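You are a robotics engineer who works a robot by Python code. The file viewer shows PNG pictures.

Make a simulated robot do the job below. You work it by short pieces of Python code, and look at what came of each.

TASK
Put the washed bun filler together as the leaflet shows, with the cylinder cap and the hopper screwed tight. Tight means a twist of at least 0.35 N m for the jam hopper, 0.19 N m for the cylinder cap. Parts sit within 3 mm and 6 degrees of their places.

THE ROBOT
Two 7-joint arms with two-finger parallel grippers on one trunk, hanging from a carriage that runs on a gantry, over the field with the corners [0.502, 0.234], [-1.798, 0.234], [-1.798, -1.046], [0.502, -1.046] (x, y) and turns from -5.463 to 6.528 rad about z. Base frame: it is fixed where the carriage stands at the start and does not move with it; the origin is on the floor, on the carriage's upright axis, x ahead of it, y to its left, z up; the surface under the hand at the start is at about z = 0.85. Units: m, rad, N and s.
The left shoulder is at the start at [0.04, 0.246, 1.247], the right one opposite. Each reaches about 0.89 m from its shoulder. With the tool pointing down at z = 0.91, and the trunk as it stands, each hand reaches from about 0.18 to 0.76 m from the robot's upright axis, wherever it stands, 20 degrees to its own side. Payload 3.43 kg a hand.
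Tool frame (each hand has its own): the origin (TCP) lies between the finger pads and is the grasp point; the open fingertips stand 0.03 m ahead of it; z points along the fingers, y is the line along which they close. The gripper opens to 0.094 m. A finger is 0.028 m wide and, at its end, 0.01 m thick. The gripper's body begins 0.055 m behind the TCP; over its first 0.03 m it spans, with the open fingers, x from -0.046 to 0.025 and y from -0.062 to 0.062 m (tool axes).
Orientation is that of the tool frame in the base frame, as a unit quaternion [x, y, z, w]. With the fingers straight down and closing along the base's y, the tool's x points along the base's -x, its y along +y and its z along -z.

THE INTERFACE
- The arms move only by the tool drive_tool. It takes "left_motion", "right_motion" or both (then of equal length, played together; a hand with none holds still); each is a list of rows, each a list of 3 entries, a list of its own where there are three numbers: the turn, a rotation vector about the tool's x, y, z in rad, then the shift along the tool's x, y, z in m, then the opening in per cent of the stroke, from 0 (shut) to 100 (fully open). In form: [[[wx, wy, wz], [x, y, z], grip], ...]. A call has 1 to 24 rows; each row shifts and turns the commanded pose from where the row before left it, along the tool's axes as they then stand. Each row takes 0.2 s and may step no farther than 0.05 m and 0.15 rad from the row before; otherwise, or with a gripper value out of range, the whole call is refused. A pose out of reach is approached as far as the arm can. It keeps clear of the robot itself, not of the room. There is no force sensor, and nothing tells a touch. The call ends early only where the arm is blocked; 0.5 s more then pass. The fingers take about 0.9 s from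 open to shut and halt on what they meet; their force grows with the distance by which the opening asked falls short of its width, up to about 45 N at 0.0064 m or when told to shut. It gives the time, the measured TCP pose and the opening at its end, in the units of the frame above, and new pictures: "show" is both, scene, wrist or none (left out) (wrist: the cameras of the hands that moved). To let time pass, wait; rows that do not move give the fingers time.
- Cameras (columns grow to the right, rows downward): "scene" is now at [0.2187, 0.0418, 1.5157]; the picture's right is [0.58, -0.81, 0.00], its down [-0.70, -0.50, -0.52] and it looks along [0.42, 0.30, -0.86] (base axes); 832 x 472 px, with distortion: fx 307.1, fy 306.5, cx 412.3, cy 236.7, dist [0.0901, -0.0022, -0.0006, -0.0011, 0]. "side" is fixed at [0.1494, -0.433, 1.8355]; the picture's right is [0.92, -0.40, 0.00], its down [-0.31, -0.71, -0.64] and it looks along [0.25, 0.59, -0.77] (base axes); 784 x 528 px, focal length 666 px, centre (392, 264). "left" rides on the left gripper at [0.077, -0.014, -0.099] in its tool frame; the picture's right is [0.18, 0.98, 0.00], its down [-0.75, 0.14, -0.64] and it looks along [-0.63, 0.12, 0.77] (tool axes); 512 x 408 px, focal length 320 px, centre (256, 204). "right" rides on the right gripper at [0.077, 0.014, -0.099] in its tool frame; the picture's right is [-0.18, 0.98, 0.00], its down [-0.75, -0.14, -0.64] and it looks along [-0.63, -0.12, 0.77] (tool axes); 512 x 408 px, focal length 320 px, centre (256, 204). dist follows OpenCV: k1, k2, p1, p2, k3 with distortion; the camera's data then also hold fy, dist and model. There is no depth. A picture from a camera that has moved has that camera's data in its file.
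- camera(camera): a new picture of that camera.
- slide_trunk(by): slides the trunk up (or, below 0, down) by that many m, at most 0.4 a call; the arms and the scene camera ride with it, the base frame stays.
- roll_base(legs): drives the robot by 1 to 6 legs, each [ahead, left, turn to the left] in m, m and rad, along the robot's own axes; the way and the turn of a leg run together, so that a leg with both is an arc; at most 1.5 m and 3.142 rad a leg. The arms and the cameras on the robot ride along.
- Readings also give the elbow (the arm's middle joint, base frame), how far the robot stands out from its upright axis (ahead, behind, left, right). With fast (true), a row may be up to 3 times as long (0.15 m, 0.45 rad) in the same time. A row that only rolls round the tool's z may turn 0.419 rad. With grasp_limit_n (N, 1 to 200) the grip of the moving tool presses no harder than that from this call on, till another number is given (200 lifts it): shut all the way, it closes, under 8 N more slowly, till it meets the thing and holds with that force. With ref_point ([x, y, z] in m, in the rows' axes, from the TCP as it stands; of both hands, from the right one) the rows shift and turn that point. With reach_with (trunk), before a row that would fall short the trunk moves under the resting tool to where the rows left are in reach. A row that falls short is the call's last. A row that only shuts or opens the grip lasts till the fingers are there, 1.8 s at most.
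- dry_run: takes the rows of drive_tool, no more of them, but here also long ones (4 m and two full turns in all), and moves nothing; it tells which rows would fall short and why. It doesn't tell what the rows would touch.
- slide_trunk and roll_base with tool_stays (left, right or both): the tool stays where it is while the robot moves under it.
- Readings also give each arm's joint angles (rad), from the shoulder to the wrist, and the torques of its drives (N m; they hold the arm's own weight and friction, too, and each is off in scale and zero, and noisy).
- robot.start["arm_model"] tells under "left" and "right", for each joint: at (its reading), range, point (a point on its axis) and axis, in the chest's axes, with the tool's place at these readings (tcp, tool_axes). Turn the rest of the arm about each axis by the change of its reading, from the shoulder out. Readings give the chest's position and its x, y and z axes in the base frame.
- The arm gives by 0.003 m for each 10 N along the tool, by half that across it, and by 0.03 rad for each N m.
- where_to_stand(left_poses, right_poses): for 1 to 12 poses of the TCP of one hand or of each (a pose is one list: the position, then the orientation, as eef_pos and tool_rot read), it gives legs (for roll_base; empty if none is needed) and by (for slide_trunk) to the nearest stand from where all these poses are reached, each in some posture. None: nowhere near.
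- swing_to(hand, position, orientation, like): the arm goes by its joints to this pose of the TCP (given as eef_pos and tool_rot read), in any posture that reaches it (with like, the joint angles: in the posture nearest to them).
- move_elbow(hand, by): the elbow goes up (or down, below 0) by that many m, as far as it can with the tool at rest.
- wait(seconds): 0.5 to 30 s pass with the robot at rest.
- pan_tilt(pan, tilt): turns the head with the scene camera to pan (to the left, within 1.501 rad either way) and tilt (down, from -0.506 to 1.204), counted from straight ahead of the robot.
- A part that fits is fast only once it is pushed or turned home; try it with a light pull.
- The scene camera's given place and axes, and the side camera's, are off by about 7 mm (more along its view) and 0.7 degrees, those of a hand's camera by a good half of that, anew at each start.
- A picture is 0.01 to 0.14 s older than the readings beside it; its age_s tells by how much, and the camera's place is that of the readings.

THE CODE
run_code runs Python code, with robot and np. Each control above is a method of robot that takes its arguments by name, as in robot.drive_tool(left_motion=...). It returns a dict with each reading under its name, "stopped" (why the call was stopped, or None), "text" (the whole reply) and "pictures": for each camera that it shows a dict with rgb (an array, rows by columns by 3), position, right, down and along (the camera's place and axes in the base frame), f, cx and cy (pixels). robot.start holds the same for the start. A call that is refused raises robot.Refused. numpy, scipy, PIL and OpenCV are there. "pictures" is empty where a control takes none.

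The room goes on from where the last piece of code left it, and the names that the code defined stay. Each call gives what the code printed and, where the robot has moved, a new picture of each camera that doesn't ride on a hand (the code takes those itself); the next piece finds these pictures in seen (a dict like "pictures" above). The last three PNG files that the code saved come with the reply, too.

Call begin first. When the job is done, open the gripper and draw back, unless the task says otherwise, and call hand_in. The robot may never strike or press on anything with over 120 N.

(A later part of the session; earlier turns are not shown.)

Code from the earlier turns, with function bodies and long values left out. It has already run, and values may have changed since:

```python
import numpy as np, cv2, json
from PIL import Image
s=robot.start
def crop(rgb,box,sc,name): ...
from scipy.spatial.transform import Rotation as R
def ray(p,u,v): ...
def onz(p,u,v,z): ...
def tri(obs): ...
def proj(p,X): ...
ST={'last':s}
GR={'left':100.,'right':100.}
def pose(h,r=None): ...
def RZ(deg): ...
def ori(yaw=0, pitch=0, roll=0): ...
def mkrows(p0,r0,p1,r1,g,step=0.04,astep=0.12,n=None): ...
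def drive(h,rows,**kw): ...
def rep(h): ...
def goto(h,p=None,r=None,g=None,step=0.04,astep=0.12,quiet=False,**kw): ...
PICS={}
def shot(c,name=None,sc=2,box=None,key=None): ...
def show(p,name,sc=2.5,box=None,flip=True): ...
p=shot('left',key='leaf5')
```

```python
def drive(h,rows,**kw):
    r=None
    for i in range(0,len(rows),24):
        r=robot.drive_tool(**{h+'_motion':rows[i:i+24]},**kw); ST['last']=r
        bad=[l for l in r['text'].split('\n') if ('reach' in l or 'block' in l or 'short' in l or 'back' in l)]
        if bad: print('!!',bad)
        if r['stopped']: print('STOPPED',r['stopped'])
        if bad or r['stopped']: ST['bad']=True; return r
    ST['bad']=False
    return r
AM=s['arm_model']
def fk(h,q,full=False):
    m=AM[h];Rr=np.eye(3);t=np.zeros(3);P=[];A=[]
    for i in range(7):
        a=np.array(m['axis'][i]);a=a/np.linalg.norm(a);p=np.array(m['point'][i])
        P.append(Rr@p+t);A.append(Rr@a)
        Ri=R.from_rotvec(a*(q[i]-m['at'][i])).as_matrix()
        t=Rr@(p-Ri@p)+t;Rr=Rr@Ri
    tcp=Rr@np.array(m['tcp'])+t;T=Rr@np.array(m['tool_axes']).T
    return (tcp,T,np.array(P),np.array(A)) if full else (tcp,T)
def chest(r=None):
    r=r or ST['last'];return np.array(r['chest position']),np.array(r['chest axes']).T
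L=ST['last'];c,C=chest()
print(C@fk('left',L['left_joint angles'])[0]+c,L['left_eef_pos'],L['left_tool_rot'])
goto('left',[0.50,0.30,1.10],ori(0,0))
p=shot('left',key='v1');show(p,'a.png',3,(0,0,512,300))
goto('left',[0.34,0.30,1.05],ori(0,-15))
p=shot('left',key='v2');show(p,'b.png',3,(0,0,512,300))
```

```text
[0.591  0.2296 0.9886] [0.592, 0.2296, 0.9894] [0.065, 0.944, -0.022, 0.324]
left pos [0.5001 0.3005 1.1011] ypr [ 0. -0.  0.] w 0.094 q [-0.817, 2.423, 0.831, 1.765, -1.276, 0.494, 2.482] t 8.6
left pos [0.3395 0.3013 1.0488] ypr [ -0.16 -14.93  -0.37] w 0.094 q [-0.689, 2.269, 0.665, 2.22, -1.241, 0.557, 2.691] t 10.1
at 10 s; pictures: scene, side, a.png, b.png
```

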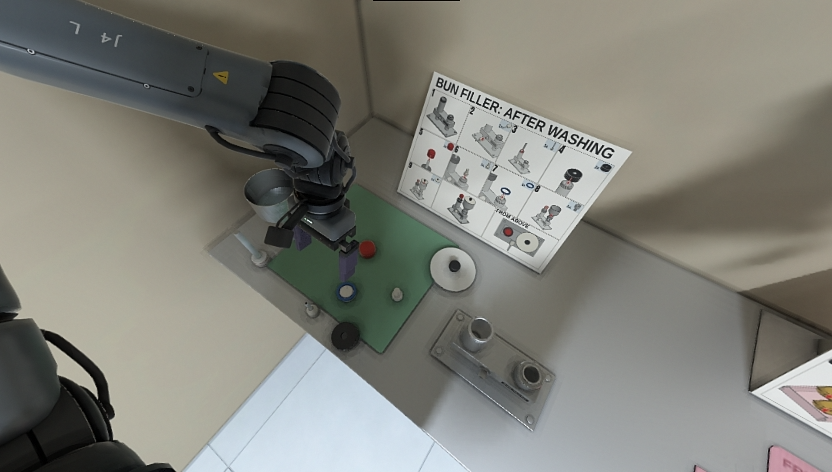

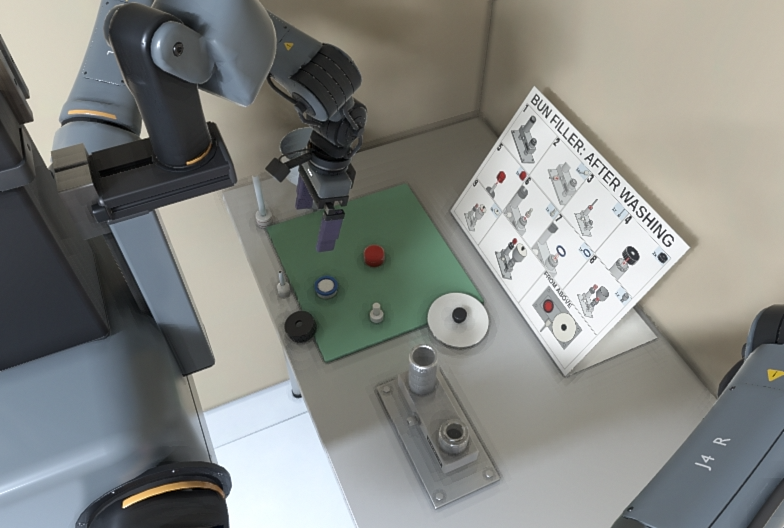

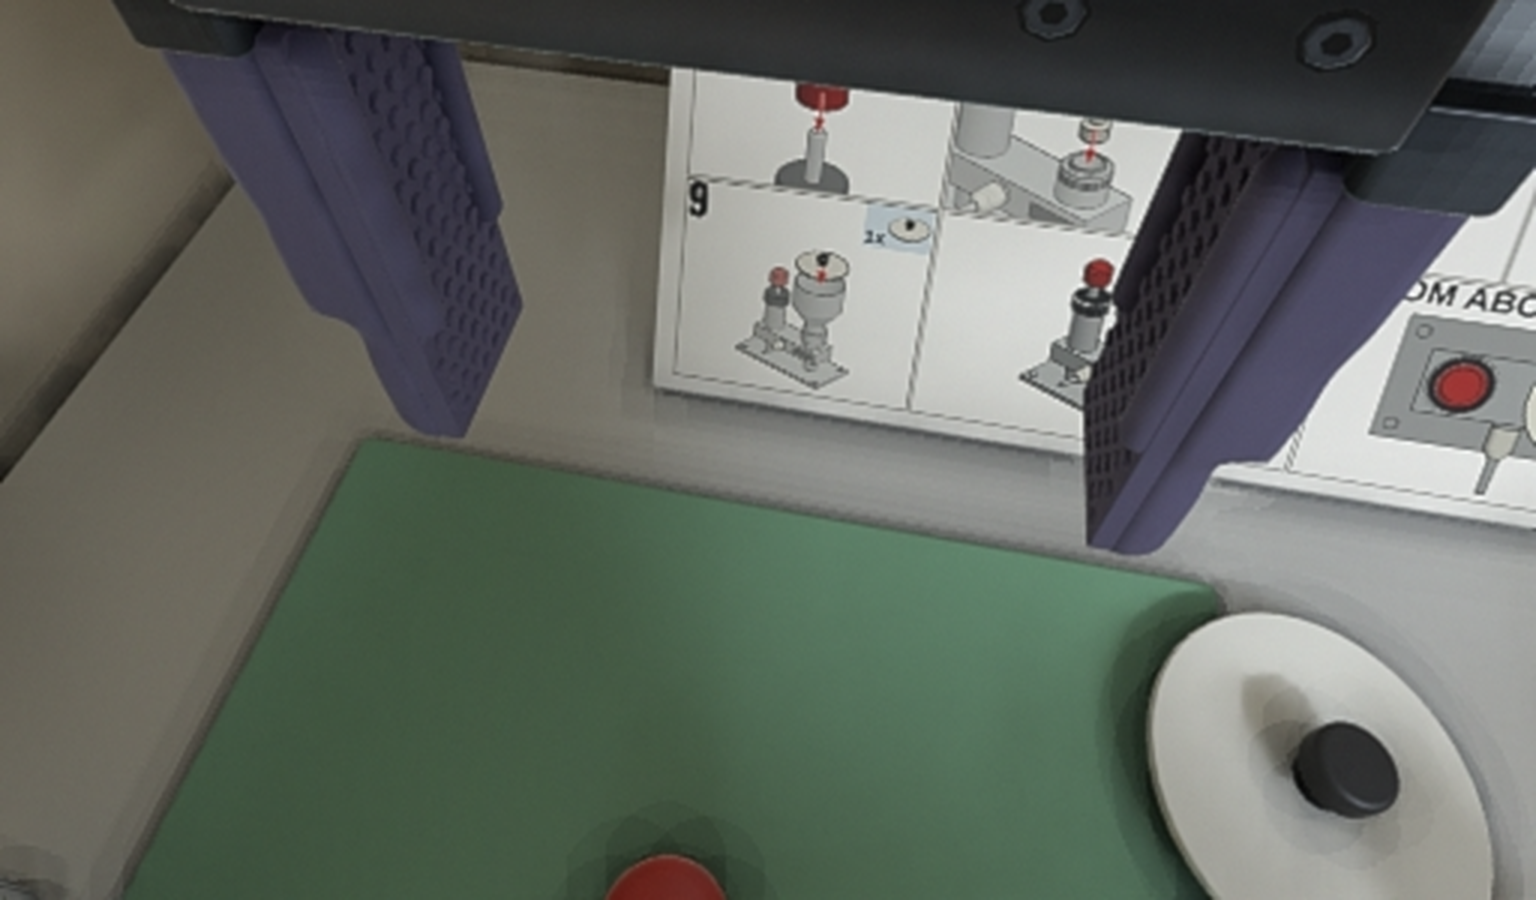

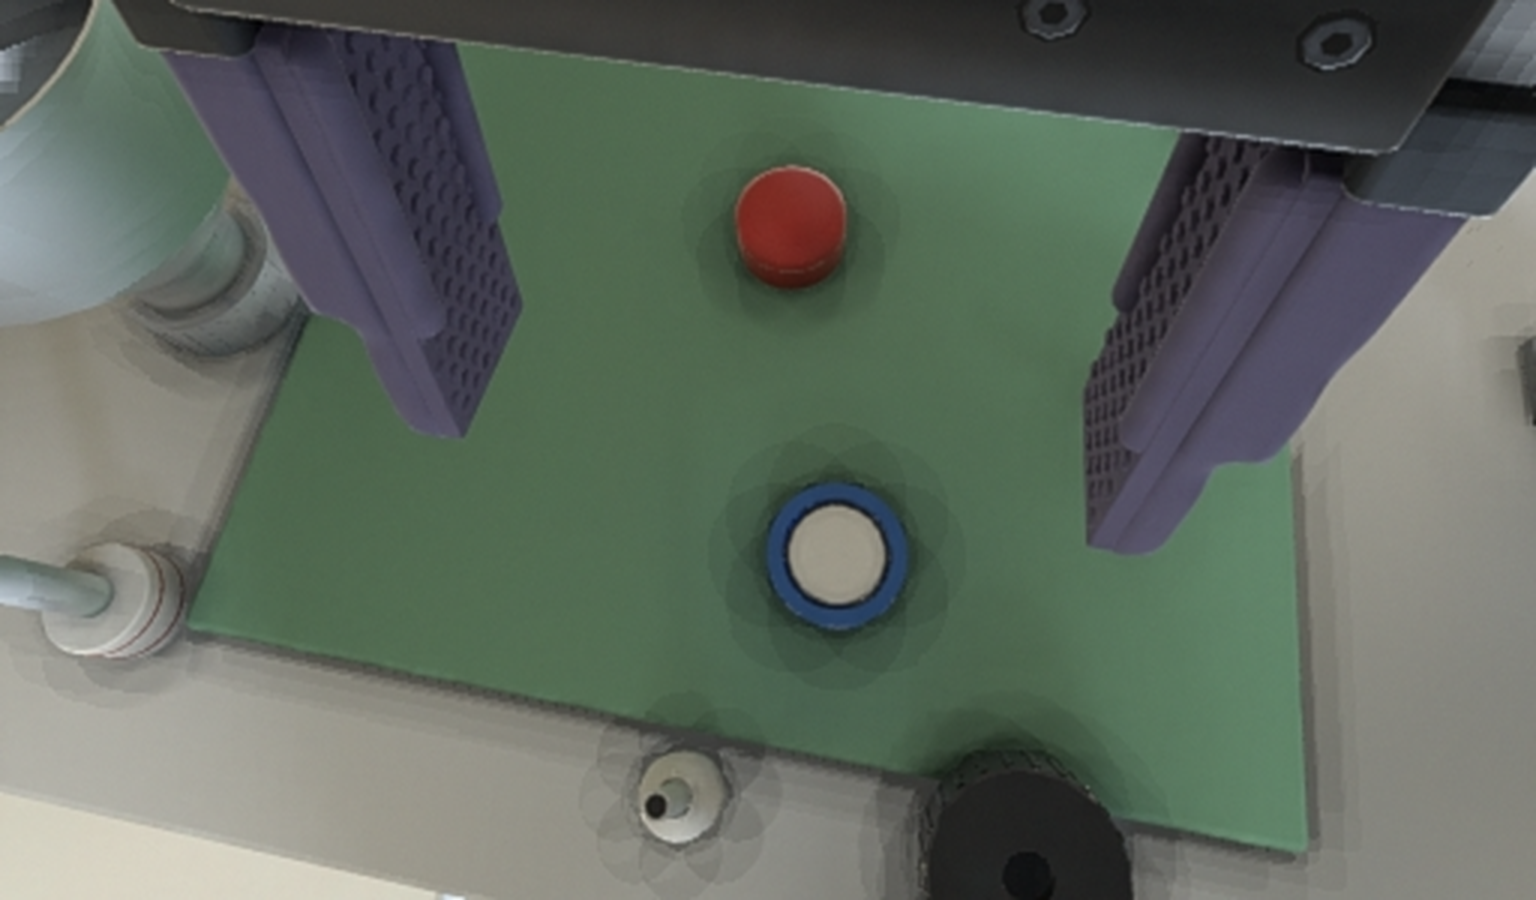

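```python
def camM(p): return np.stack([p['right'],p['down'],p['along']],1)
def snap(h,key=None):
    r=robot.camera(camera=h);p=r['pictures'][h]
    p['tp']=np.array(ST['last'][h+'_eef_pos']);p['tq']=np.array(ST['last'][h+'_tool_rot']);p['hand']=h;p['w']=ST['last'][h+'_gripper_width']
    if key:PICS[key]=p
    return p
r=robot.camera(camera='left');print(r.keys())
p=snap('left');tp,tr=pose('left')
print(tr.inv().apply(p['position']-tp),tr.as_matrix().T@camM(p))
for h in ['left','right']:
    p=s['pictures'][h];tp,tr=pose(h,s)
    print(h,tr.inv().apply(p['position']-tp),tr.as_matrix().T@camM(p))
MN={}
for h in ['left','right']:
    p=s['pictures'][h];tp,tr=pose(h,s)
    MN[h]=(tr.inv().apply(p['position']-tp),R.from_matrix(tr.as_matrix().T@camM(p)))
def viewpose(h,X,rot,d,u=256,v=110):
    t,Rc=MN[h];dc=np.array([(u-256)/320.5,(v-204)/320.5,1]);dc/=np.linalg.norm(dc)
    return np.array(X)-rot.apply(Rc.apply(dc*d)+t)
ring=np.array([0.338,0.31,0.865])
plan=[(0,0,0,.22,256,110),(0,-15,0,.2,256,60),(-45,-10,0,.22,256,130),(-90,0,0,.24,256,60),(-90,-15,0,.2,256,130),(-135,-10,0,.22,256,110),(-180,0,0,.22,256,110),(-180,-15,0,.2,256,50),(-225,-10,0,.22,256,110),(-270,-10,0,.22,256,110)]
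for y,pt,ro,d,u,v in plan:
    print(y,pt,viewpose('left',ring,ori(y,pt,ro),d,u,v))
```

```text
dict_keys(['stopped', 'text', 'taken', 'pictures'])
[ 0.0778 -0.0141 -0.0991] [[ 0.1851 -0.7526 -0.632 ]
 [ 0.9827  0.1404  0.1207]
 [-0.0022 -0.6434  0.7655]]
left [ 0.0748 -0.0137 -0.0988] [[ 0.1839 -0.7538 -0.6309]
 [ 0.983   0.1415  0.1175]
 [ 0.0007 -0.6417  0.7669]]
right [ 0.0764  0.0138 -0.0988] [[-0.1815 -0.7539 -0.6313]
 [ 0.9835 -0.1395 -0.1161]
 [-0.0006 -0.642   0.7667]]
0 0 [0.3263 0.3077 0.9678]
0 -15 [0.383  0.3139 0.95  ]
-45 -10 [0.3307 0.311  0.9649]
-90 0 [0.3399 0.2992 0.9972]
-90 -15 [0.3352 0.3032 0.9455]
-135 -10 [0.3319 0.3072 0.9683]
-180 0 [0.3497 0.3123 0.9678]
-180 -15 [0.2879 0.3052 0.95  ]
-225 -10 [0.3352 0.3161 0.9683]
-270 -10 [0.3403 0.3163 0.9683]
at 10 s; pictures: none, as the robot has not moved
```

```python
CMD={h:pose(h) for h in ['left','right']}
LOG=[]
def go(h,p=None,r=None,g=None,step=0.04,astep=0.12,quiet=False,n=None,**kw):
    p0,r0=CMD[h]
    if g is not None: GR[h]=g
    p=p0 if p is None else np.array(p,float); r=r0 if r is None else r
    res=drive(h,mkrows(p0,r0,p,r,GR[h],step,astep,n),**kw)
    CMD[h]=(p,r)
    pm,rm=pose(h);c,C=chest();pf,Tf=fk(h,res[h+'_joint angles'])
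    LOG.append((h,p,r,pm,rm,C@pf+c,R.from_matrix(C@Tf)))
    if not quiet: print(h,'cmd',p,'err mm',np.round((pm-p)*1e3,1),'fk',np.round((C@pf+c-p)*1e3,1),'deg',np.round(np.degrees((rm*r.inv()).as_rotvec()),2),'w',res[h+'_gripper_width'],'q',np.round(res[h+'_joint angles'],2))
    if ST['bad']: CMD[h]=pose(h); raise RuntimeError('move fell short')
    return res
for i,(y,pt,ro,d,u,v) in enumerate(plan):
    ro_=ori(y,pt,ro);P=viewpose('left',ring,ro_,d+0.01,u,v)
    go('left',P,ro_)
    p=snap('left','c%d'%i);p['cmd']=CMD['left']
    print('    cam in cmd tool',ro_.inv().apply(p['position']-P),np.round(np.degrees((MN['left'][1].inv()*ro_.inv()*R.from_matrix(camM(p))).as_rotvec()),2))
def sheet(keys,name,cols=3,box=(0,0,512,290),sc=1):
    ims=[np.ascontiguousarray(PICS[k]['rgb'][box[1]:box[3],box[0]:box[2]][::-1,::-1]) for k in keys]
    while len(ims)%cols:ims.append(ims[0]*0)
    a=np.vstack([np.hstack(ims[i:i+cols]) for i in range(0,len(ims),cols)])
    Image.fromarray(a).resize((int(a.shape[1]*sc),int(a.shape[0]*sc)),Image.LANCZOS).save(name)
sheet(['c%d'%i for i in range(10)],'a.png')
```

```text
left cmd [0.3224 0.3069 0.977 ] err mm [-0.5 -0.1 -0.3] fk [ 1.9 -0.7 -0.8] deg [0.23 0.46 0.  ] w 0.094 q [-0.76  2.13  0.57  2.41 -1.1   0.08  2.78]
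    cam in cmd tool [ 0.0736 -0.016  -0.099 ] [0.46 0.26 0.05]
left cmd [0.3829 0.3134 0.9599] err mm [-0.3 -0.2 -0.1] fk [ 1.2  0.8 -0.8] deg [-0.11  0.29  0.01] w 0.094 q [-0.95  2.37  0.6   2.01 -1.08  0.43  2.61]
    cam in cmd tool [ 0.0763 -0.0134 -0.0996] [ 0.24  0.02 -0.02]
left cmd [0.3281 0.3124 0.9745] err mm [ 0.3 -0.4 -0.3] fk [ 1.1  0.1 -0.6] deg [ 0.33  0.06 -0.27] w 0.094 q [-0.79  2.35  0.53  2.33 -1.09  0.2   2.05]
    cam in cmd tool [ 0.077  -0.0143 -0.1003] [0.18 0.13 0.41]
left cmd [0.3394 0.3018 1.0068] err mm [0.4 0.6 0.6] fk [ 1.4  0.8 -0.1] deg [ 0.32  0.   -0.  ] w 0.094 q [-0.62  2.23  0.5   2.39 -1.04  0.2   1.23]
    cam in cmd tool [ 0.0777 -0.013  -0.0988] [0.27 0.11 0.02]
left cmd [0.3343 0.3051 0.9553] err mm [-0.5  0.9 -0.5] fk [-1.3 -0.4 -0.5] deg [ 0.03 -0.24 -0.03] w 0.094 q [-0.91  2.45  0.61  2.37 -1.15 -0.01  1.44]
    cam in cmd tool [ 0.0767 -0.014  -0.0992] [-0.01  0.22  0.08]
left cmd [0.333  0.3093 0.978 ] err mm [ 1.9 -1.5  2.3] fk [ 1.6 -1.4  1.7] deg [ 0.38  0.23 -0.23] w 0.094 q [-0.74  2.26  0.54  2.47 -1.09 -0.08  0.56]
    cam in cmd tool [ 0.0773 -0.0117 -0.1013] [ 0.16 -0.34 -0.05]
left cmd [0.3536 0.3131 0.977 ] err mm [ 1.5 -0.5  0.2] fk [0.9 1.  0.8] deg [-0.    0.11 -0.23] w 0.094 q [-0.73  2.21  0.5   2.31 -1.02  0.13 -0.42]
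    cam in cmd tool [ 0.0789 -0.0134 -0.0987] [-0.15 -0.23  0.09]
!! ['left hand out of reach, approached as far as the arm can: row 2 (row 2: joint 4 at its end (1 is at the shoulder); short by 0.007 m and 0.035 rad)']
left cmd [0.2878 0.3057 0.96  ] err mm [29.5  4.   7.6] fk [29.9  2.9  7. ] deg [ 0.14  6.62 -0.21] w 0.094 q [-0.82  1.97  0.64  2.51 -1.17 -0.15 -0.37]
Traceback (most recent call last):
  File "code9", line 17, in <module>
    go('left',P,ro_)
    ~~^^^^^^^^^^^^^^
  File "code9", line 13, in go
    if ST['bad']: CMD[h]=pose(h); raise RuntimeError('move fell short')
                                  ^^^^^^^^^^^^^^^^^^^^^^^^^^^^^^^^^^^^^
RuntimeError: move fell short
at 21 s; pictures: scene, side
```

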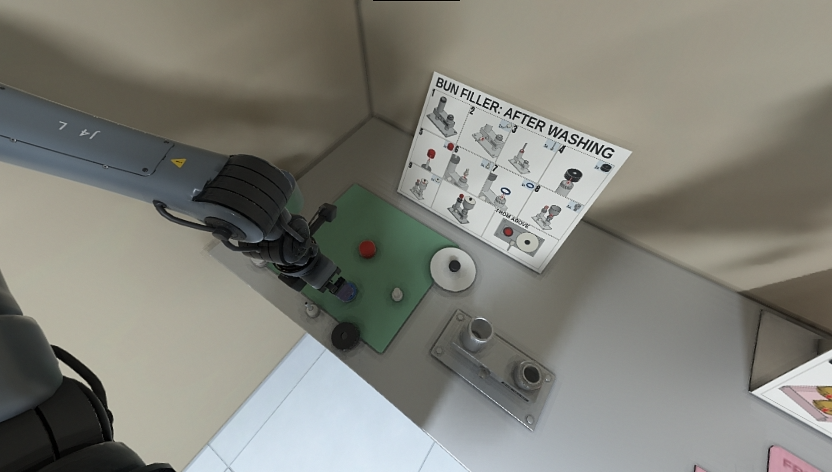

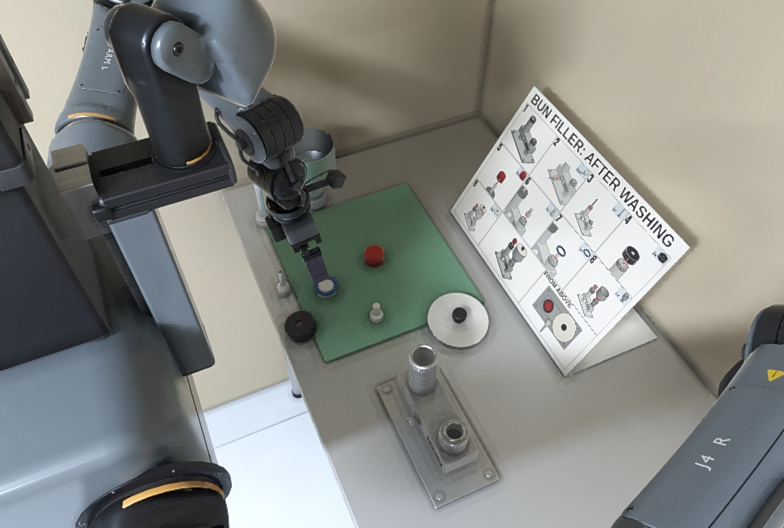

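```python
def sync(h):
    L=ST['last'];pm,rm=pose(h);c,C=chest();pf,Tf=fk(h,L[h+'_joint angles'])
    CMD[h]=(pm,rm)
go('left',[0.40,0.31,1.10],ori(-180,0))
r=robot.roll_base(legs=[[-0.13,0,0],[0,-0.08,0]]);ST['last']=r;print(r['text'])
sync('left');sync('right')
```

```text
left cmd [0.4  0.31 1.1 ] err mm [-2.2  0.5 -1.1] fk [-2.8  1.2 -0.6] deg [0.11 0.23 0.34] w 0.094 q [-0.56  2.25  0.69  2.17 -1.25  0.46 -0.48]
clock: 24.6
left_eef_pos: [0.2702, 0.2276, 1.0981]
left_tool_rot: [1.0, 0.001, -0.001, -0.002]
left_gripper_width: 0.094
left_joint angles: [-0.564, 2.246, 0.693, 2.169, -1.244, 0.459, -0.483]
left_joint torques: [13.51, 8.8, 7.08, -4.29, 0.06, -0.04, -0.03]
left_elbow: [0.0546, 0.4181, 1.4269]
right_eef_pos: [0.4097, -0.4648, 1.1953]
right_tool_rot: [0.002, 1.0, 0.0, 0.0]
right_gripper_width: 0.0937
right_joint angles: [2.428, 0.628, -2.436, 1.37, -1.459, 0.696, 2.051]
right_joint torques: [21.91, -7.99, 7.92, -4.36, -0.08, -0.04, 0.03]
right_elbow: [0.1156, -0.5074, 1.448]
trunk travel left (down, up): [-0.4, 0.381]
robot x, y, heading: [-0.1309, -0.08, 0.001]
stands out: [0.59, 0.094, 0.58, 0.512]
chest position: [-0.1279, -0.0802, 1.2476]
chest axes: [[1.0, -0.0025, 0.0], [0.0025, 1.0, -0.0005], [0.0, 0.0005, 1.0]]
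head pan, tilt: [0.62, 1.03]
at 25 s; pictures: scene, side
```

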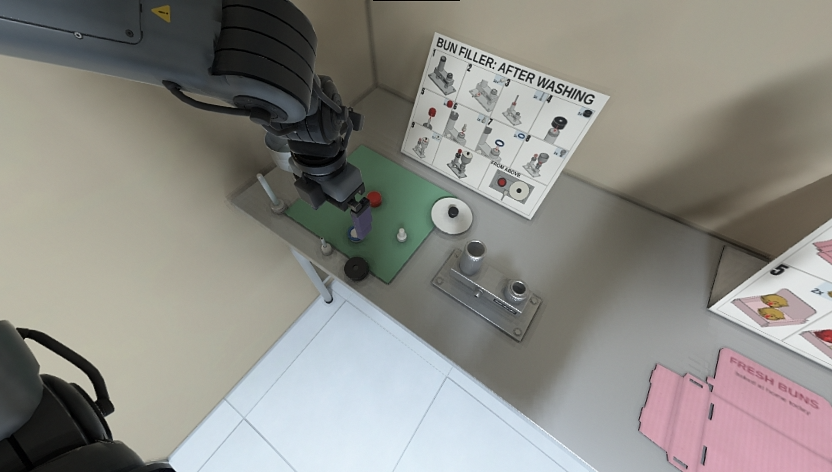

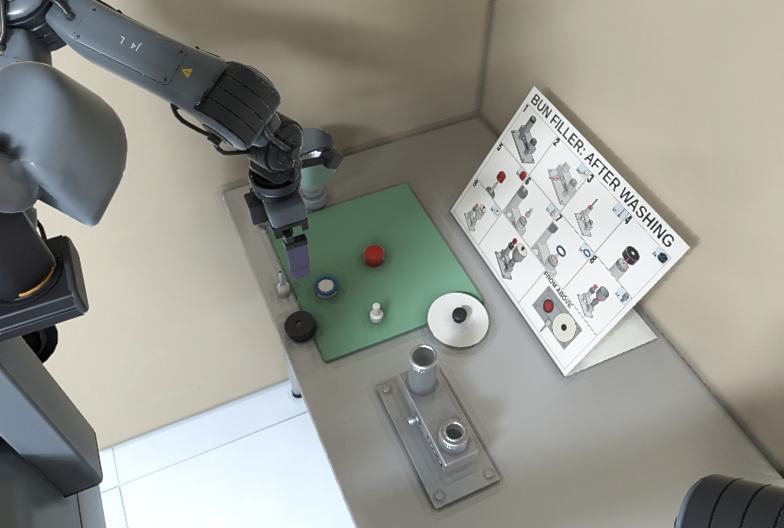

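```python
plan2=[(-180,-20,0,.2,256,60),(-225,-10,0,.22,256,110),(-270,-15,0,.22,256,110),(-270,10,0,.22,256,60),(-180,20,0,.22,256,60),(-180,-30,0,.22,256,200),(-90,20,0,.22,256,60),(-90,-25,0,.24,256,190),(0,-20,0,.22,256,110),(0,25,0,.21,256,60),(0,10,0,.23,120,40),(0,10,0,.23,400,50)]
for i,(y,pt,ro,d,u,v) in enumerate(plan2):
    ro_=ori(y,pt,ro);P=viewpose('left',ring,ro_,d+0.01,u,v)
    if P[2]<0.955: P=viewpose('left',ring,ro_,d+0.04,u,v)
    print(y,pt,P)
```

```text
-180 -20 [0.285  0.3066 0.9557]
-225 -10 [0.3373 0.315  0.978 ]
-270 -15 [0.3411 0.3239 0.9772]
-270 10 [0.3356 0.302  0.9881]
-180 20 [0.3672 0.3076 0.9848]
-180 -30 [0.3573 0.3229 0.9678]
-90 20 [0.3404 0.3392 0.9848]
-90 -25 [0.3239 0.3354 0.9869]
0 -20 [0.3616 0.3069 0.9756]
0 25 [0.3049 0.3129 0.9742]
0 10 [0.3272 0.3981 0.985 ]
0 10 [0.3546 0.2252 0.9866]
at 25 s; pictures: none, as the robot has not moved
```

```python
for i,(y,pt,ro,d,u,v) in enumerate(plan2):
    ro_=ori(y,pt,ro);P=viewpose('left',ring,ro_,d+0.015,u,v)
    go('left',P,ro_)
    p=snap('left','c%d'%(i+7));p['cmd']=CMD['left'];p['log']=LOG[-1]
    print('    cam in cmd tool',ro_.inv().apply(p['position']-P),np.round(np.degrees((MN['left'][1].inv()*ro_.inv()*R.from_matrix(camM(p))).as_rotvec()),2))
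def sheet(keys,name,cols=3,box=(0,0,512,290),sc=1):
    ims=[np.ascontiguousarray(PICS[k]['rgb'][box[1]:box[3],box[0]:box[2]][::-1,::-1]) for k in keys]
    while len(ims)%cols:ims.append(ims[0]*0)
    a=np.vstack([np.hstack(ims[i:i+cols]) for i in range(0,len(ims),cols)])
    Image.fromarray(a).resize((int(a.shape[1]*sc),int(a.shape[0]*sc)),Image.LANCZOS).save(name)
sheet(['c%d'%i for i in range(9)],'a.png');sheet(['c%d'%i for i in range(9,19)],'b.png')
```

```text
left cmd [0.2846 0.3069 0.9606] err mm [-1.5  0.3  1.4] fk [-2.5 -0.6 -0.1] deg [-0.02 -0.04  0.11] w 0.094 q [-0.67  1.82  0.42  2.24 -0.99 -0.26 -0.81]
    cam in cmd tool [ 0.0746 -0.0144 -0.101 ] [0.08 0.16 0.02]
left cmd [0.3384 0.3145 0.9829] err mm [-0.4  0.   0.4] fk [-0.9 -0.   0.1] deg [-0.1   0.23 -0.12] w 0.094 q [-0.76  2.11  0.46  1.9  -0.92  0.26 -1.61]
    cam in cmd tool [ 0.0773 -0.0156 -0.0996] [-0.24  0.14  0.34]
left cmd [0.3414 0.3232 0.9822] err mm [-0.8  1.7  0.7] fk [-1.4  2.2 -0.2] deg [-0.37 -0.09 -0.07] w 0.094 q [-0.76  2.18  0.35  1.75 -0.82  0.55 -2.44]
    cam in cmd tool [ 0.0735 -0.0145 -0.1009] [ 0.26 -0.1   0.04]
left cmd [0.3359 0.2999 0.9926] err mm [-0.4  1.7  1.4] fk [-0.6  1.2  0.3] deg [ 0.07 -0.15 -0.18] w 0.094 q [-0.81  2.42  0.46  1.91 -1.04  0.25 -2.19]
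    cam in cmd tool [ 0.0765 -0.0138 -0.0997] [ 0.06 -0.32 -0.06]
left cmd [0.3701 0.3079 0.9889] err mm [1.4 1.2 0.2] fk [0.7 0.8 0.5] deg [-0.    0.15 -0.  ] w 0.094 q [-1.1   2.57  0.58  1.34 -1.3   0.75 -1.05]
    cam in cmd tool [ 0.0786 -0.015  -0.1006] [-0.06  0.12  0.02]
left cmd [0.358  0.3235 0.9728] err mm [-0.3  2.6  1.3] fk [-1.4  1.3  0.8] deg [ 0.   -0.13 -0.  ] w 0.094 q [-0.77  1.86  0.49  2.08 -0.79 -0.29 -0.93]
    cam in cmd tool [ 0.0779 -0.0153 -0.0998] [0.2  0.06 0.18]
left cmd [0.3401 0.3421 0.9889] err mm [0.7 2.4 0.2] fk [-0.4  2.   0.4] deg [-0.52  0.16 -0.03] w 0.094 q [-0.92  2.01  0.65  1.65 -1.06  0.55  0.5 ]
    cam in cmd tool [ 0.0802 -0.0136 -0.0988] [-0.39  0.13 -0.17]
left cmd [0.3233 0.3364 0.9918] err mm [-0.1  1.2  1.7] fk [0.5 2.  0.5] deg [-0.35 -0.23  0.28] w 0.094 q [-0.88  2.44  0.52  1.92 -1.26  0.06  0.98]
    cam in cmd tool [ 0.0807 -0.0151 -0.0996] [-0.32  0.3  -0.04]
left cmd [0.3613 0.3066 0.9806] err mm [-0.7  1.4 -0.5] fk [-0.7  1.1 -0.1] deg [-0.34 -0.19  0.06] w 0.094 q [-1.08  2.55  0.54  1.41 -1.22  0.74  2.16]
    cam in cmd tool [ 0.0782 -0.0124 -0.0993] [-0.09 -0.12 -0.16]
left cmd [0.3017 0.3126 0.978 ] err mm [-1.6  2.   0.9] fk [-0.1  0.6  1.2] deg [-0.14 -0.07  0.09] w 0.094 q [-0.64  1.75  0.46  2.23 -1.   -0.29  2.28]
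    cam in cmd tool [ 0.0762 -0.0138 -0.0997] [-0.08  0.24 -0.08]
left cmd [0.3251 0.3996 0.9893] err mm [-0.7  1.3  1.9] fk [0.  0.5 1.4] deg [-0.48 -0.1   0.19] w 0.094 q [-0.67  1.91  0.47  1.84 -1.12  0.11  2.08]
    cam in cmd tool [ 0.0767 -0.0133 -0.1015] [ 0.03 -0.21 -0.39]
left cmd [0.3531 0.2232 0.9909] err mm [-0.2  1.4  2.9] fk [-1.1  1.4  2.1] deg [-0.24 -0.21  0.09] w 0.094 q [-0.91  2.3   0.7   2.   -0.99  0.09  2.62]
    cam in cmd tool [ 0.0777 -0.0126 -0.1007] [-0.06 -0.04 -0.31]
at 49 s; pictures: scene, side, a.png, b.png
```

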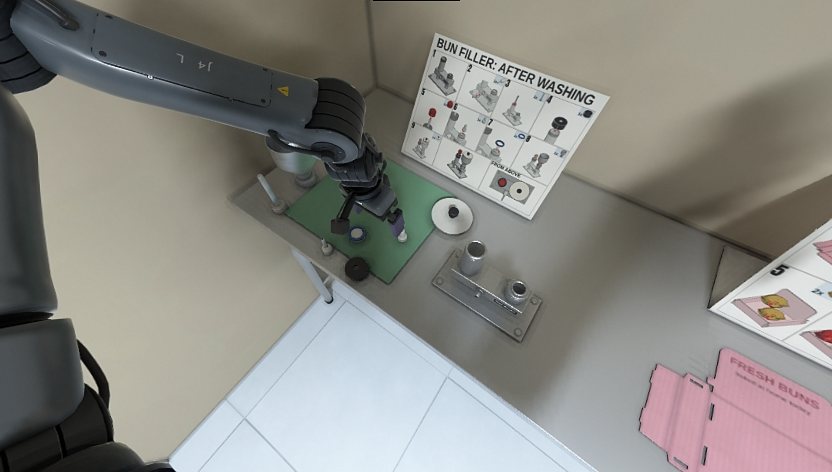

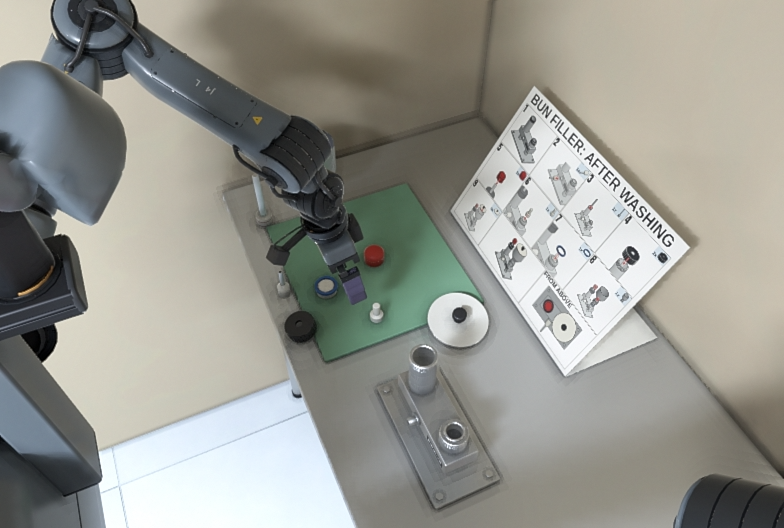

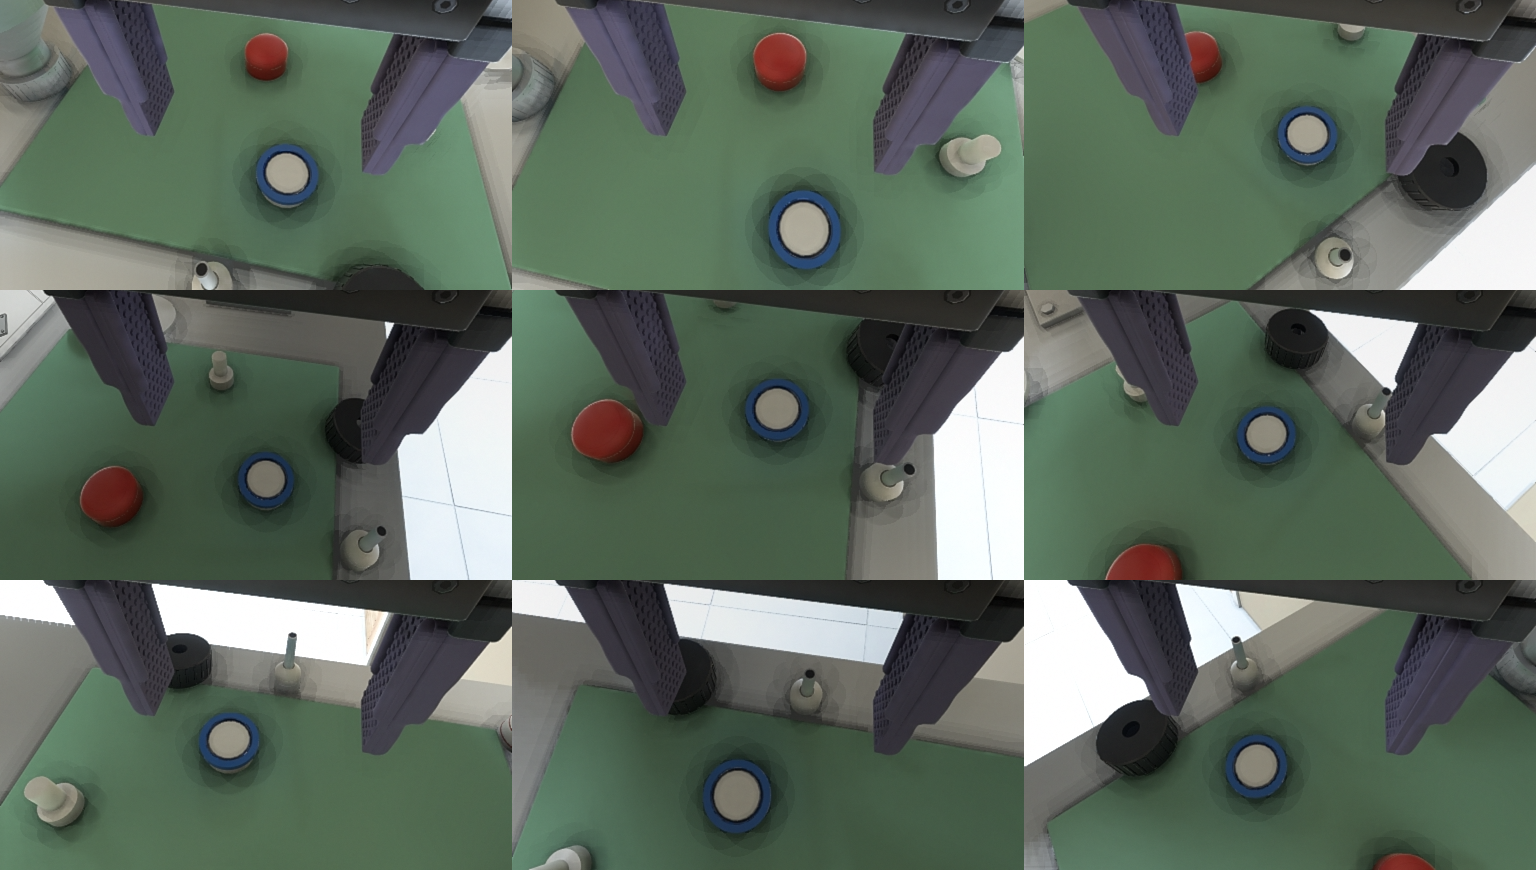

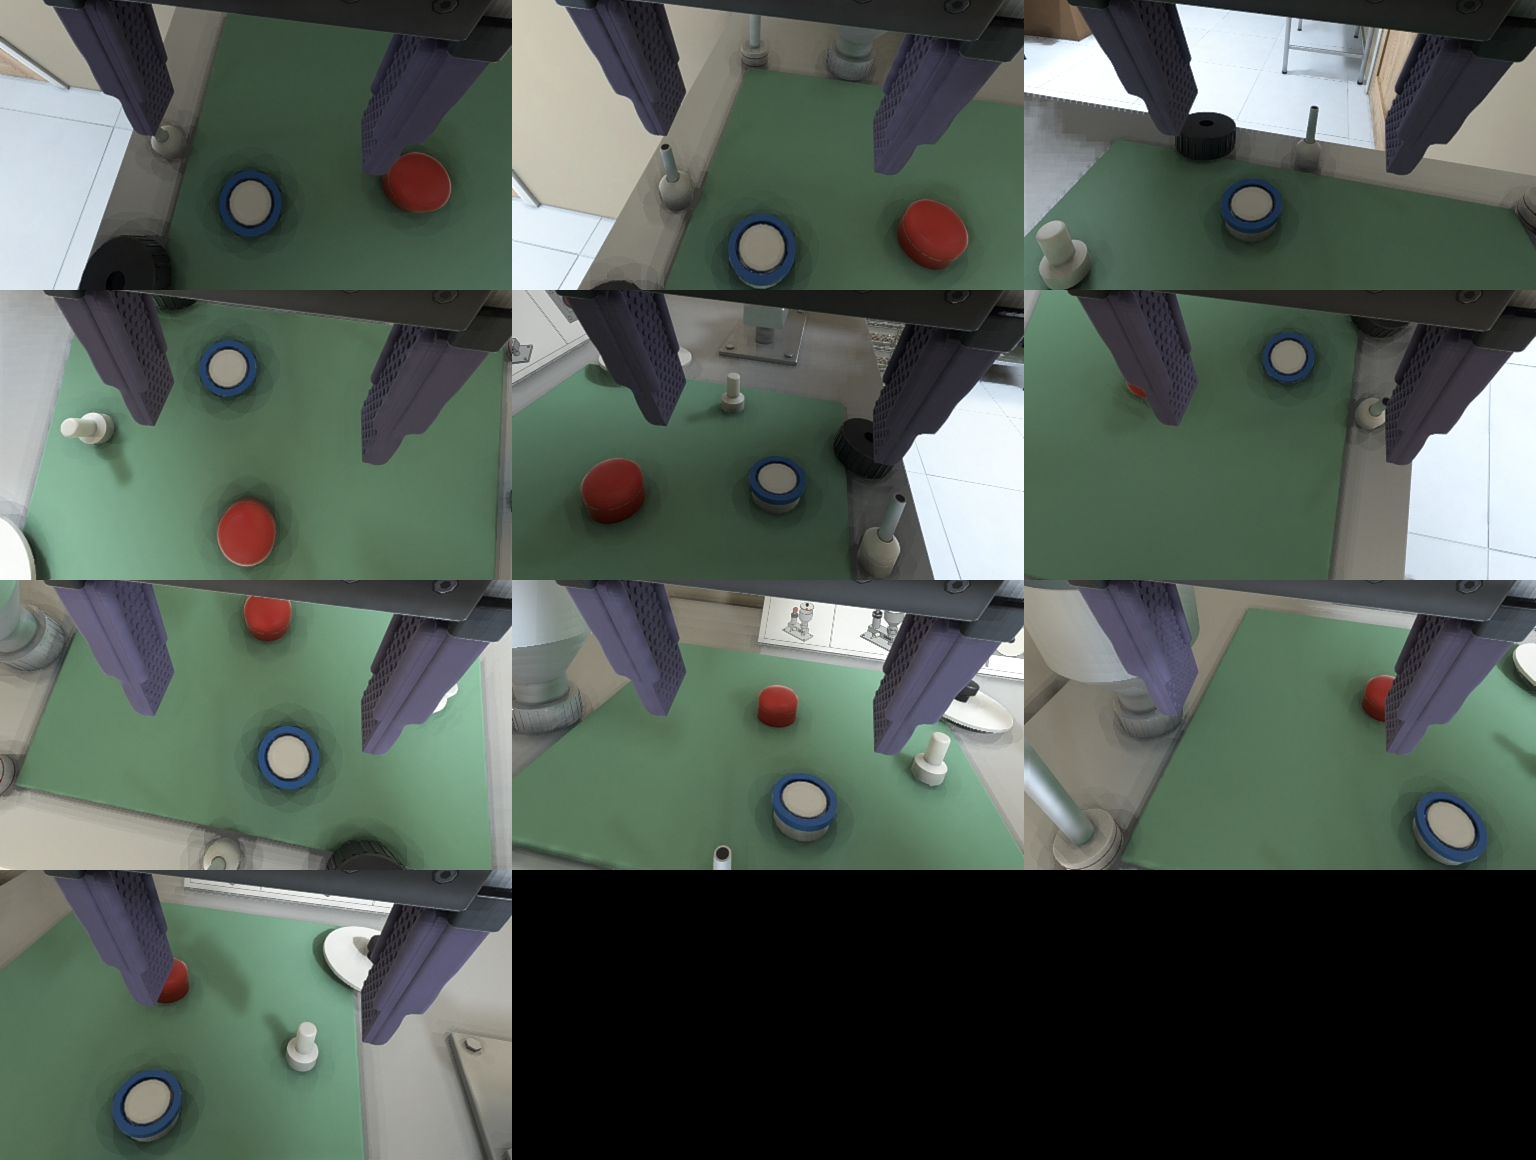

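```python
from scipy.optimize import least_squares
from scipy import ndimage as ndi
def blobedge(chan,u,v,rmax,n=48,rmin=3):
    # radial first strong falling edge, subpixel
    pts=[]
    for a in np.linspace(0,2*np.pi,n,endpoint=False):
        rr=np.arange(rmin,rmax,0.1);xs=u+rr*np.cos(a);ys=v+rr*np.sin(a)
        val=ndi.map_coordinates(chan,[ys,xs],order=1,mode='nearest')
        hi=np.median(val[:30]);lo=val.min();k=np.argmax(val<(hi+lo)/2)
        pts.append((xs[k]+.5,ys[k]+.5))
    return np.array(pts)
keys=['c%d'%i for i in range(19)]
OB={}
for i,k in enumerate(keys):
    p=PICS[k];rgb=p['rgb'].astype(float)
    m=((rgb[...,2]>rgb[...,0]*1.5+10)&(rgb[...,2]>rgb[...,1]*1.15)).astype(np.uint8)
    u,v=proj(p,ring)[0];yy,xx=np.mgrid[:408,:512];m&=((xx-u)**2+(yy-v)**2<70**2)
    ys,xs=np.nonzero(m);u,v=xs.mean(),ys.mean()
    e=blobedge(rgb[...,0],u,v,36);u,v=e.mean(0)-.5;e=blobedge(rgb[...,0],u,v,34)
    OB[k]=e
    if 'log' not in p: p['log']=LOG[i]
def toolpose(p,mode):
    h,pc,rc,pm,rm,pf,rf=p['log']
    if mode=='eef':return pm,rm
    if mode=='fk':return pf,rf
    rcam=R.from_matrix(camM(p))*MN[h][1].inv();pcam=p['position']-rcam.apply([0.077,-0.014 if h=='left' else 0.014,-0.099])
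    if mode=='cam':return pcam,rcam
    if mode=='avg':return (pm+pf+pcam)/3,R.from_quat([rm.as_quat(),rf.as_quat(),rcam.as_quat()]).mean()
def mkcam(p,tp,tr,mount,f=320.5):
    t,Rc=mount;M=(tr*Rc).as_matrix()
    return dict(rgb=p['rgb'],position=tp+tr.apply(t),right=M[:,0],down=M[:,1],along=M[:,2],f=f,cx=256.,cy=204.,tp=tp,tr=tr)
def rays(c,uv):
    d=np.outer((uv[:,0]-c['cx'])/c['f'],c['right'])+np.outer((uv[:,1]-c['cy'])/c['f'],c['down'])+c['along'];return d
def circres(c,uv,ctr,rad):
    d=rays(c,uv);X=c['position']+d*((ctr[2]-c['position'][2])/d[:,2])[:,None]
    return np.linalg.norm(X[:,:2]-ctr[:2],axis=1)-rad
for mode in ['eef','fk','cam','avg']:
    def fun(x):
        mt=(np.array([0.077,-0.014,-0.099])+x[:3],MN['left'][1]*R.from_rotvec(x[3:6]))
        return np.concatenate([circres(mkcam(PICS[k],*toolpose(PICS[k],mode),mt),OB[k],x[6:9],x[9]) for k in keys])*1e3
    so=least_squares(fun,np.r_[np.zeros(6),ring,0.013],x_scale=0.001,loss='soft_l1',f_scale=1.5)
    print(mode,so.x[:3]*1e3,np.degrees(so.x[3:6]),so.x[6:],np.sqrt(np.mean(so.fun**2)),np.round(np.sqrt((so.fun.reshape(19,-1)**2).mean(1)),1))
```

```text
eef [ 0.0362 -0.3975 -4.9535] [ 1.3076  0.5271 -0.3378] [0.337  0.2894 0.8743 0.0142] 0.651211917225272 [0.8 0.7 0.3 0.7 0.4 1.5 0.6 0.7 0.4 0.4 0.8 0.2 0.8 0.2 0.3 0.6 0.5 0.5 0.7]
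fk [ 8.3342  1.6545 -1.2108] [-0.7276 -0.4146 -0.3694] [0.3367 0.2892 0.8744 0.0142] 0.565532497877554 [0.6 0.6 0.4 0.7 0.7 1.1 0.9 0.2 0.3 0.5 0.3 0.5 0.2 0.5 0.2 0.7 0.5 0.4 0.4]
cam [ 8.2064 -1.5968 -0.7823] [-0.9074  0.3819 -0.0006] [0.3373 0.2893 0.8738 0.0143] 0.7021874103082111 [1.  1.  0.4 0.7 0.2 1.  0.2 0.6 0.6 1.2 0.5 1.  0.9 0.8 0.5 0.2 0.6 0.3 0.5]
avg [ 5.5989 -0.1271 -2.382 ] [-0.118   0.1688 -0.2403] [0.337  0.2893 0.8741 0.0142] 0.4252728440158223 [0.3 0.4 0.1 0.6 0.4 1.1 0.2 0.4 0.3 0.4 0.1 0.5 0.4 0.3 0.2 0.4 0.2 0.2 0.3]
at 49 s; pictures: none, as the robot has not moved
```

```python
mt0=(np.array([0.077,-0.014,-0.099])+so.x[:3],MN['left'][1]*R.from_rotvec(so.x[3:6]))
def cam0(k,mt=None):
    p=PICS[k]
    if 'log' in p: return mkcam(p,*toolpose(p,'avg'),mt or mt0)
    p['log']=('left',)+(None,)*6
    o=toolpose(p,'cam');del p['log']
    return mkcam(p,*o,mt or mt0)
# nozzle tip
X,e=tri([(cam0('c0'),512-202,290-269),(cam0('c3'),512-381,290-241),(cam0('c6'),512-292,290-55),(cam0('c10'),512-154,290-147)]);print(X,e)
tracks=[];tr_={}
tiles=[]
for k in keys:
    c=cam0(k);u,v=proj(c,X)[0]
    if not(10<u<502 and 10<v<260):continue
    g=c['rgb'].astype(float).mean(2);iu,iv=int(u),int(v)
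    pa=g[iv-8:iv+9,iu-8:iu+9]
    tiles.append((k,c['rgb'][iv-8:iv+9,iu-8:iu+9],u,v))
a=np.hstack([t[1] for t in tiles]);Image.fromarray(a).resize((a.shape[1]*6,a.shape[0]*6),Image.BICUBIC).save('a.png');print([t[0] for t in tiles])
# SIFT on leaflet
sift=cv2.SIFT_create(enable_precise_upscale=True)
lk=['leaf1','leaf2','leaf3','leaf4','leaf5','v1','c16']
F={}
for k in lk:
    g=cv2.cvtColor(PICS[k]['rgb'],cv2.COLOR_RGB2GRAY);rgb=PICS[k]['rgb'].astype(int)
    kp,d=sift.detectAndCompute(g,None);F[k]=(np.array([q.pt for q in kp])+.5,d)
bf=cv2.BFMatcher();pairs=[]
for i,a in enumerate(lk):
    for b in lk[i+1:]:
        n=0
        for m,m2 in bf.knnMatch(F[a][1],F[b][1],k=2):
            if m.distance<0.65*m2.distance:
                ua,ub=F[a][0][m.queryIdx],F[b][0][m.trainIdx]
                if np.linalg.norm(ua-ub)<5:continue
                Y,e=tri([(cam0(a),*ua),(cam0(b),*ub)])
                if max(e)<0.002 and abs((Y-[0.64,0.2,0.85])@[-0.87,0,0.5])<0.02: pairs.append((a,ua,b,ub,Y));n+=1
        print(a,b,n,end='; ')
```

```text
[0.2655 0.3224 0.9118] [0.0005, 0.0009, 0.0007, 0.0002]
['c0', 'c2', 'c3', 'c4', 'c5', 'c6', 'c7', 'c8', 'c9', 'c10', 'c11', 'c13', 'c14', 'c16']
leaf1 leaf2 13; leaf1 leaf3 17; leaf1 leaf4 39; leaf1 leaf5 35; leaf1 v1 26; leaf1 c16 13; leaf2 leaf3 45; leaf2 leaf4 20; leaf2 leaf5 9; leaf2 v1 0; leaf2 c16 0; leaf3 leaf4 31; leaf3 leaf5 14; leaf3 v1 1; leaf3 c16 0; leaf4 leaf5 55; leaf4 v1 6; leaf4 c16 3; leaf5 v1 11; leaf5 c16 7; v1 c16 5;
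at 49 s; pictures: a.png
```

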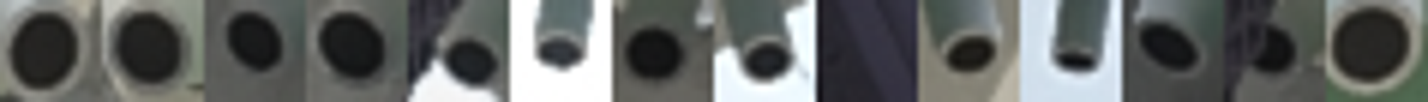

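```python
NT={}
for k,pa,u,v in tiles:
    if k in('c9','c14'):continue
    g=pa.astype(float).mean(2);lo=g[5:12,5:12].min();m=g<lo+22
    lab,n=ndi.label(m);l=lab[9,8] if lab[9,8] else lab[8,8]
    ys,xs=np.nonzero(lab==l);NT[k]=np.array([int(u)-8+xs.mean()+.5,int(v)-8+ys.mean()+.5])
# red knob silhouettes
def redsil(k):
    rgb=PICS[k]['rgb'].astype(float);ch=(rgb[...,0]-rgb[...,1])
    m=(ch>15).astype(np.uint8);n,lab,st,ce=cv2.connectedComponentsWithStats(m);i=1+np.argmax(st[1:,4])
    return blobedge(np.clip(ch,-25,25),*ce[i],45,n=36)
RS={k:redsil(k) for k in ['c0','c1','c3','c4','c10','c12','c13','c16']}
def circ(ctr,rad,n=72,ax=None):
    a=np.linspace(0,2*np.pi,n,endpoint=False)
    if ax is None:e1,e2=np.array([1,0,0.]),np.array([0,1,0.])
    else:
        ax=np.array(ax,float);ax/=np.linalg.norm(ax);e1=np.cross(ax,[0,1,0.] if abs(ax[1])<.9 else [1,0,0.]);e1/=np.linalg.norm(e1);e2=np.cross(ax,e1)
    return np.array(ctr)+rad*(np.outer(np.cos(a),e1)+np.outer(np.sin(a),e2))
_a=np.linspace(0,2*np.pi,90,endpoint=False);_N=np.stack([np.cos(_a),np.sin(_a)],1)
def hullres(P2,uv):
    hs=(P2@_N.T).max(0);return (uv@_N.T-hs).max(1)
allk=keys+[k for k in lk if k not in keys];TP={}
for k in allk:
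    c=cam0(k);TP[k]=(c['tp'],c['tr'])
def unpack(x):
    mt=(np.array([0.077,-0.014,-0.099])+x[:3],MN['left'][1]*R.from_rotvec(x[3:6]))
    cs={}
    for i,k in enumerate(allk):
        d=x[20+6*i:26+6*i];cs[k]=mkcam(PICS[k],TP[k][0]+d[:3],R.from_rotvec(d[3:])*TP[k][1],mt,320.5+x[19]*1000)
    return mt,cs
from collections import defaultdict
PG=defaultdict(list)
for a,ua,b,ub,Y in pairs:PG[(a,b)].append((ua,ub))
PG={k:np.array(v) for k,v in PG.items()}
def fun(x):
    mt,cs=unpack(x);res=[]
    for k in keys: res.append(circres(cs[k],OB[k][::3],x[6:9],x[9])*1e3/0.3)
    for k in NT: res.append((proj(cs[k],x[10:13])[0]-NT[k])/0.4)
    P=np.vstack([circ([x[13],x[14],0.852],x[15]),circ([x[13],x[14],x[16]],x[15]),circ([x[13],x[14],x[17]],x[18])])
    for k in RS: res.append(hullres(proj(cs[k],P),RS[k][::2])/0.6)
    for (a,b),uv in PG.items():
        da,db=rays(cs[a],uv[:,0]),rays(cs[b],uv[:,1]);n=np.cross(da,db);n/=np.linalg.norm(n,axis=1)[:,None]
        res.append(n@(cs[a]['position']-cs[b]['position'])/0.0006)
    d=x[20:].reshape(-1,6);sg=np.array([[0.0005]*3+[0.0015]*3 if k in keys else [0.0009]*3+[0.002]*3 for k in allk])
    res+= [(d/sg).ravel(),x[:3]/0.004,x[3:6]/0.007,[x[19]/0.001]]
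    return np.concatenate(res)
x0=np.r_[so.x[:10],X,0.445,0.315,0.017,0.875,0.879,0.013,0,np.zeros(6*len(allk))]
import time;t0=time.time()
s2=least_squares(fun,x0,x_scale=0.001,loss='soft_l1',f_scale=1.5,max_nfev=25)
x=s2.x;cov=np.linalg.pinv(s2.jac.T@s2.jac);sd=np.sqrt(np.diag(cov))
print(time.time()-t0,np.sqrt(np.mean(s2.fun**2)))
print('mount',x[:3]*1e3,sd[:3]*1e3,np.degrees(x[3:6]),np.degrees(sd[3:6]),'f',x[19]*1e3)
print('ring',x[6:10],'tip',x[10:13],'red',x[13:19]);print(sd[6:19]*1e3)
print(np.std(x[20:].reshape(-1,6),0)*1e3)
MT={'left':unpack(x)[0]};CS=unpack(x)[1]
```

```text
13.942748308181763 0.5733946366588898
mount [ 5.9602  0.7468 -1.8171] [0.6322 0.3478 1.0294] [ 0.2171 -0.0961 -0.1931] [0.0901 0.0847 0.0706] f 0.2580281089577878
ring [0.337  0.2889 0.869  0.0145] tip [0.2641 0.3226 0.9078] red [0.4487 0.3222 0.0196 0.8742 0.8795 0.0153]
[0.1734 0.1845 0.2992 0.0618 0.3772 0.2148 0.4323 0.4721 0.2029 0.1104 0.3571 0.9275 0.9205]
[0.8341 0.6964 0.4244 0.4699 0.463  0.7885]
at 49 s; pictures: none, as the robot has not moved
```

```python
from PIL import ImageDraw
def cam(h,key=None):
    p=snap(h);L=ST['last'];pm,rm=pose(h);c,C=chest();pf,Tf=fk(h,L[h+'_joint angles'])
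    p['log']=(h,*CMD[h],pm,rm,C@pf+c,R.from_matrix(C@Tf))
    cc=mkcam(p,*toolpose(p,'avg'),MT[h]);cc['cmd']=CMD[h];cc['raw']=p;cc['w']=L[h+'_gripper_width']
    if key:CS[key]=cc;PICS[key]=p
    return cc
def ov(c,curves,name=None,box=None,sc=3,flip=True,gamma=1,grid=False,pts=()):
    H,W=c['rgb'].shape[:2];x0,y0,x1,y1=[int(b) for b in (box or (0,0,W,min(H,290) if W==512 else H))]
    a=np.zeros((y1-y0,x1-x0,3),np.uint8);xa,ya,xb,yb=max(x0,0),max(y0,0),min(x1,W),min(y1,H)
    a[ya-y0:yb-y0,xa-x0:xb-x0]=c['rgb'][ya:yb,xa:xb]
    if gamma!=1:a=(255*(a/255.)**gamma).astype(np.uint8)
    if flip:a=a[::-1,::-1]
    im=Image.fromarray(np.ascontiguousarray(a)).resize((int((x1-x0)*sc),int((y1-y0)*sc)),Image.BICUBIC);d=ImageDraw.Draw(im)
    def T(uv):
        uv=np.atleast_2d(uv);return ((np.array([x1,y1])-uv) if flip else (uv-[x0,y0]))*sc
    cols=['red','yellow','cyan','magenta','lime','orange']
    for i,cv in enumerate(curves):
        for q in T(proj(c,cv)): d.ellipse([q[0]-1,q[1]-1,q[0]+1,q[1]+1],fill=cols[i%6])
    for q in pts:
        q=T(q)[0];d.ellipse([q[0]-1.5,q[1]-1.5,q[0]+1.5,q[1]+1.5],fill='lime')
    if grid:
        for u in range((x0//grid+1)*grid,x1,grid):
            q=T([u,y0])[0];d.line([q[0],0,q[0],8],fill='yellow');d.text((q[0]+2,8),str(u),fill='yellow')
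        for v in range((y0//grid+1)*grid,y1,grid):
            q=T([x0,v])[0];d.line([0,q[1],8,q[1]],fill='yellow');d.text((9,q[1]-5),str(v),fill='yellow')
    if name:im.save(name)
    return im
def line(a,b,n=20): return np.linspace(a,b,n)
def tw(c,P): return c['tp']+c['tr'].apply(P)
c=CS['c1']
cur=[tw(c,line([-.014,sy*.047,.03],[.014,sy*.047,.03],15)) for sy in(1,-1)]+[tw(c,line([sx*.014,sy*.047,.03],[sx*.014,sy*.047,-.03],13)) for sy in(1,-1) for sx in (1,-1)]
ov(c,cur,'a.png')
go('left',[0.34,0.10,1.09],ori(0,0))
go('left',[0.33,-0.03,1.06],ori(-10,0))
c=cam('left','b1');ov(c,[],'b.png')
```

```text
left cmd [0.34 0.1  1.09] err mm [-0.8  3.   1.3] fk [-2.7  3.   0.8] deg [-0.11 -0.23  0.34] w 0.094 q [-0.9   2.56  1.02  1.91 -1.24  0.46  2.84]
!! ['left hand out of reach, approached as far as the arm can: row 1 (row 1: joint 1, 2, 5 at its end (1 is at the shoulder); short by 0.005 m and 0.0 rad)']
left cmd [ 0.33 -0.03  1.06] err mm [  7.  105.5  23.3] fk [  6.1 105.3  24.8] deg [-0.02 -0.23  7.94] w 0.094 q [-1.13  2.56  1.32  1.87 -1.46  0.34  2.8 ]
Traceback (most recent call last):
  File "code16", line 36, in <module>
    go('left',[0.33,-0.03,1.06],ori(-10,0))
    ~~^^^^^^^^^^^^^^^^^^^^^^^^^^^^^^^^^^^^^
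  File "code9", line 13, in go
    if ST['bad']: CMD[h]=pose(h); raise RuntimeError('move fell short')
                                  ^^^^^^^^^^^^^^^^^^^^^^^^^^^^^^^^^^^^^
RuntimeError: move fell short
at 51 s; pictures: scene, side, a.png
```

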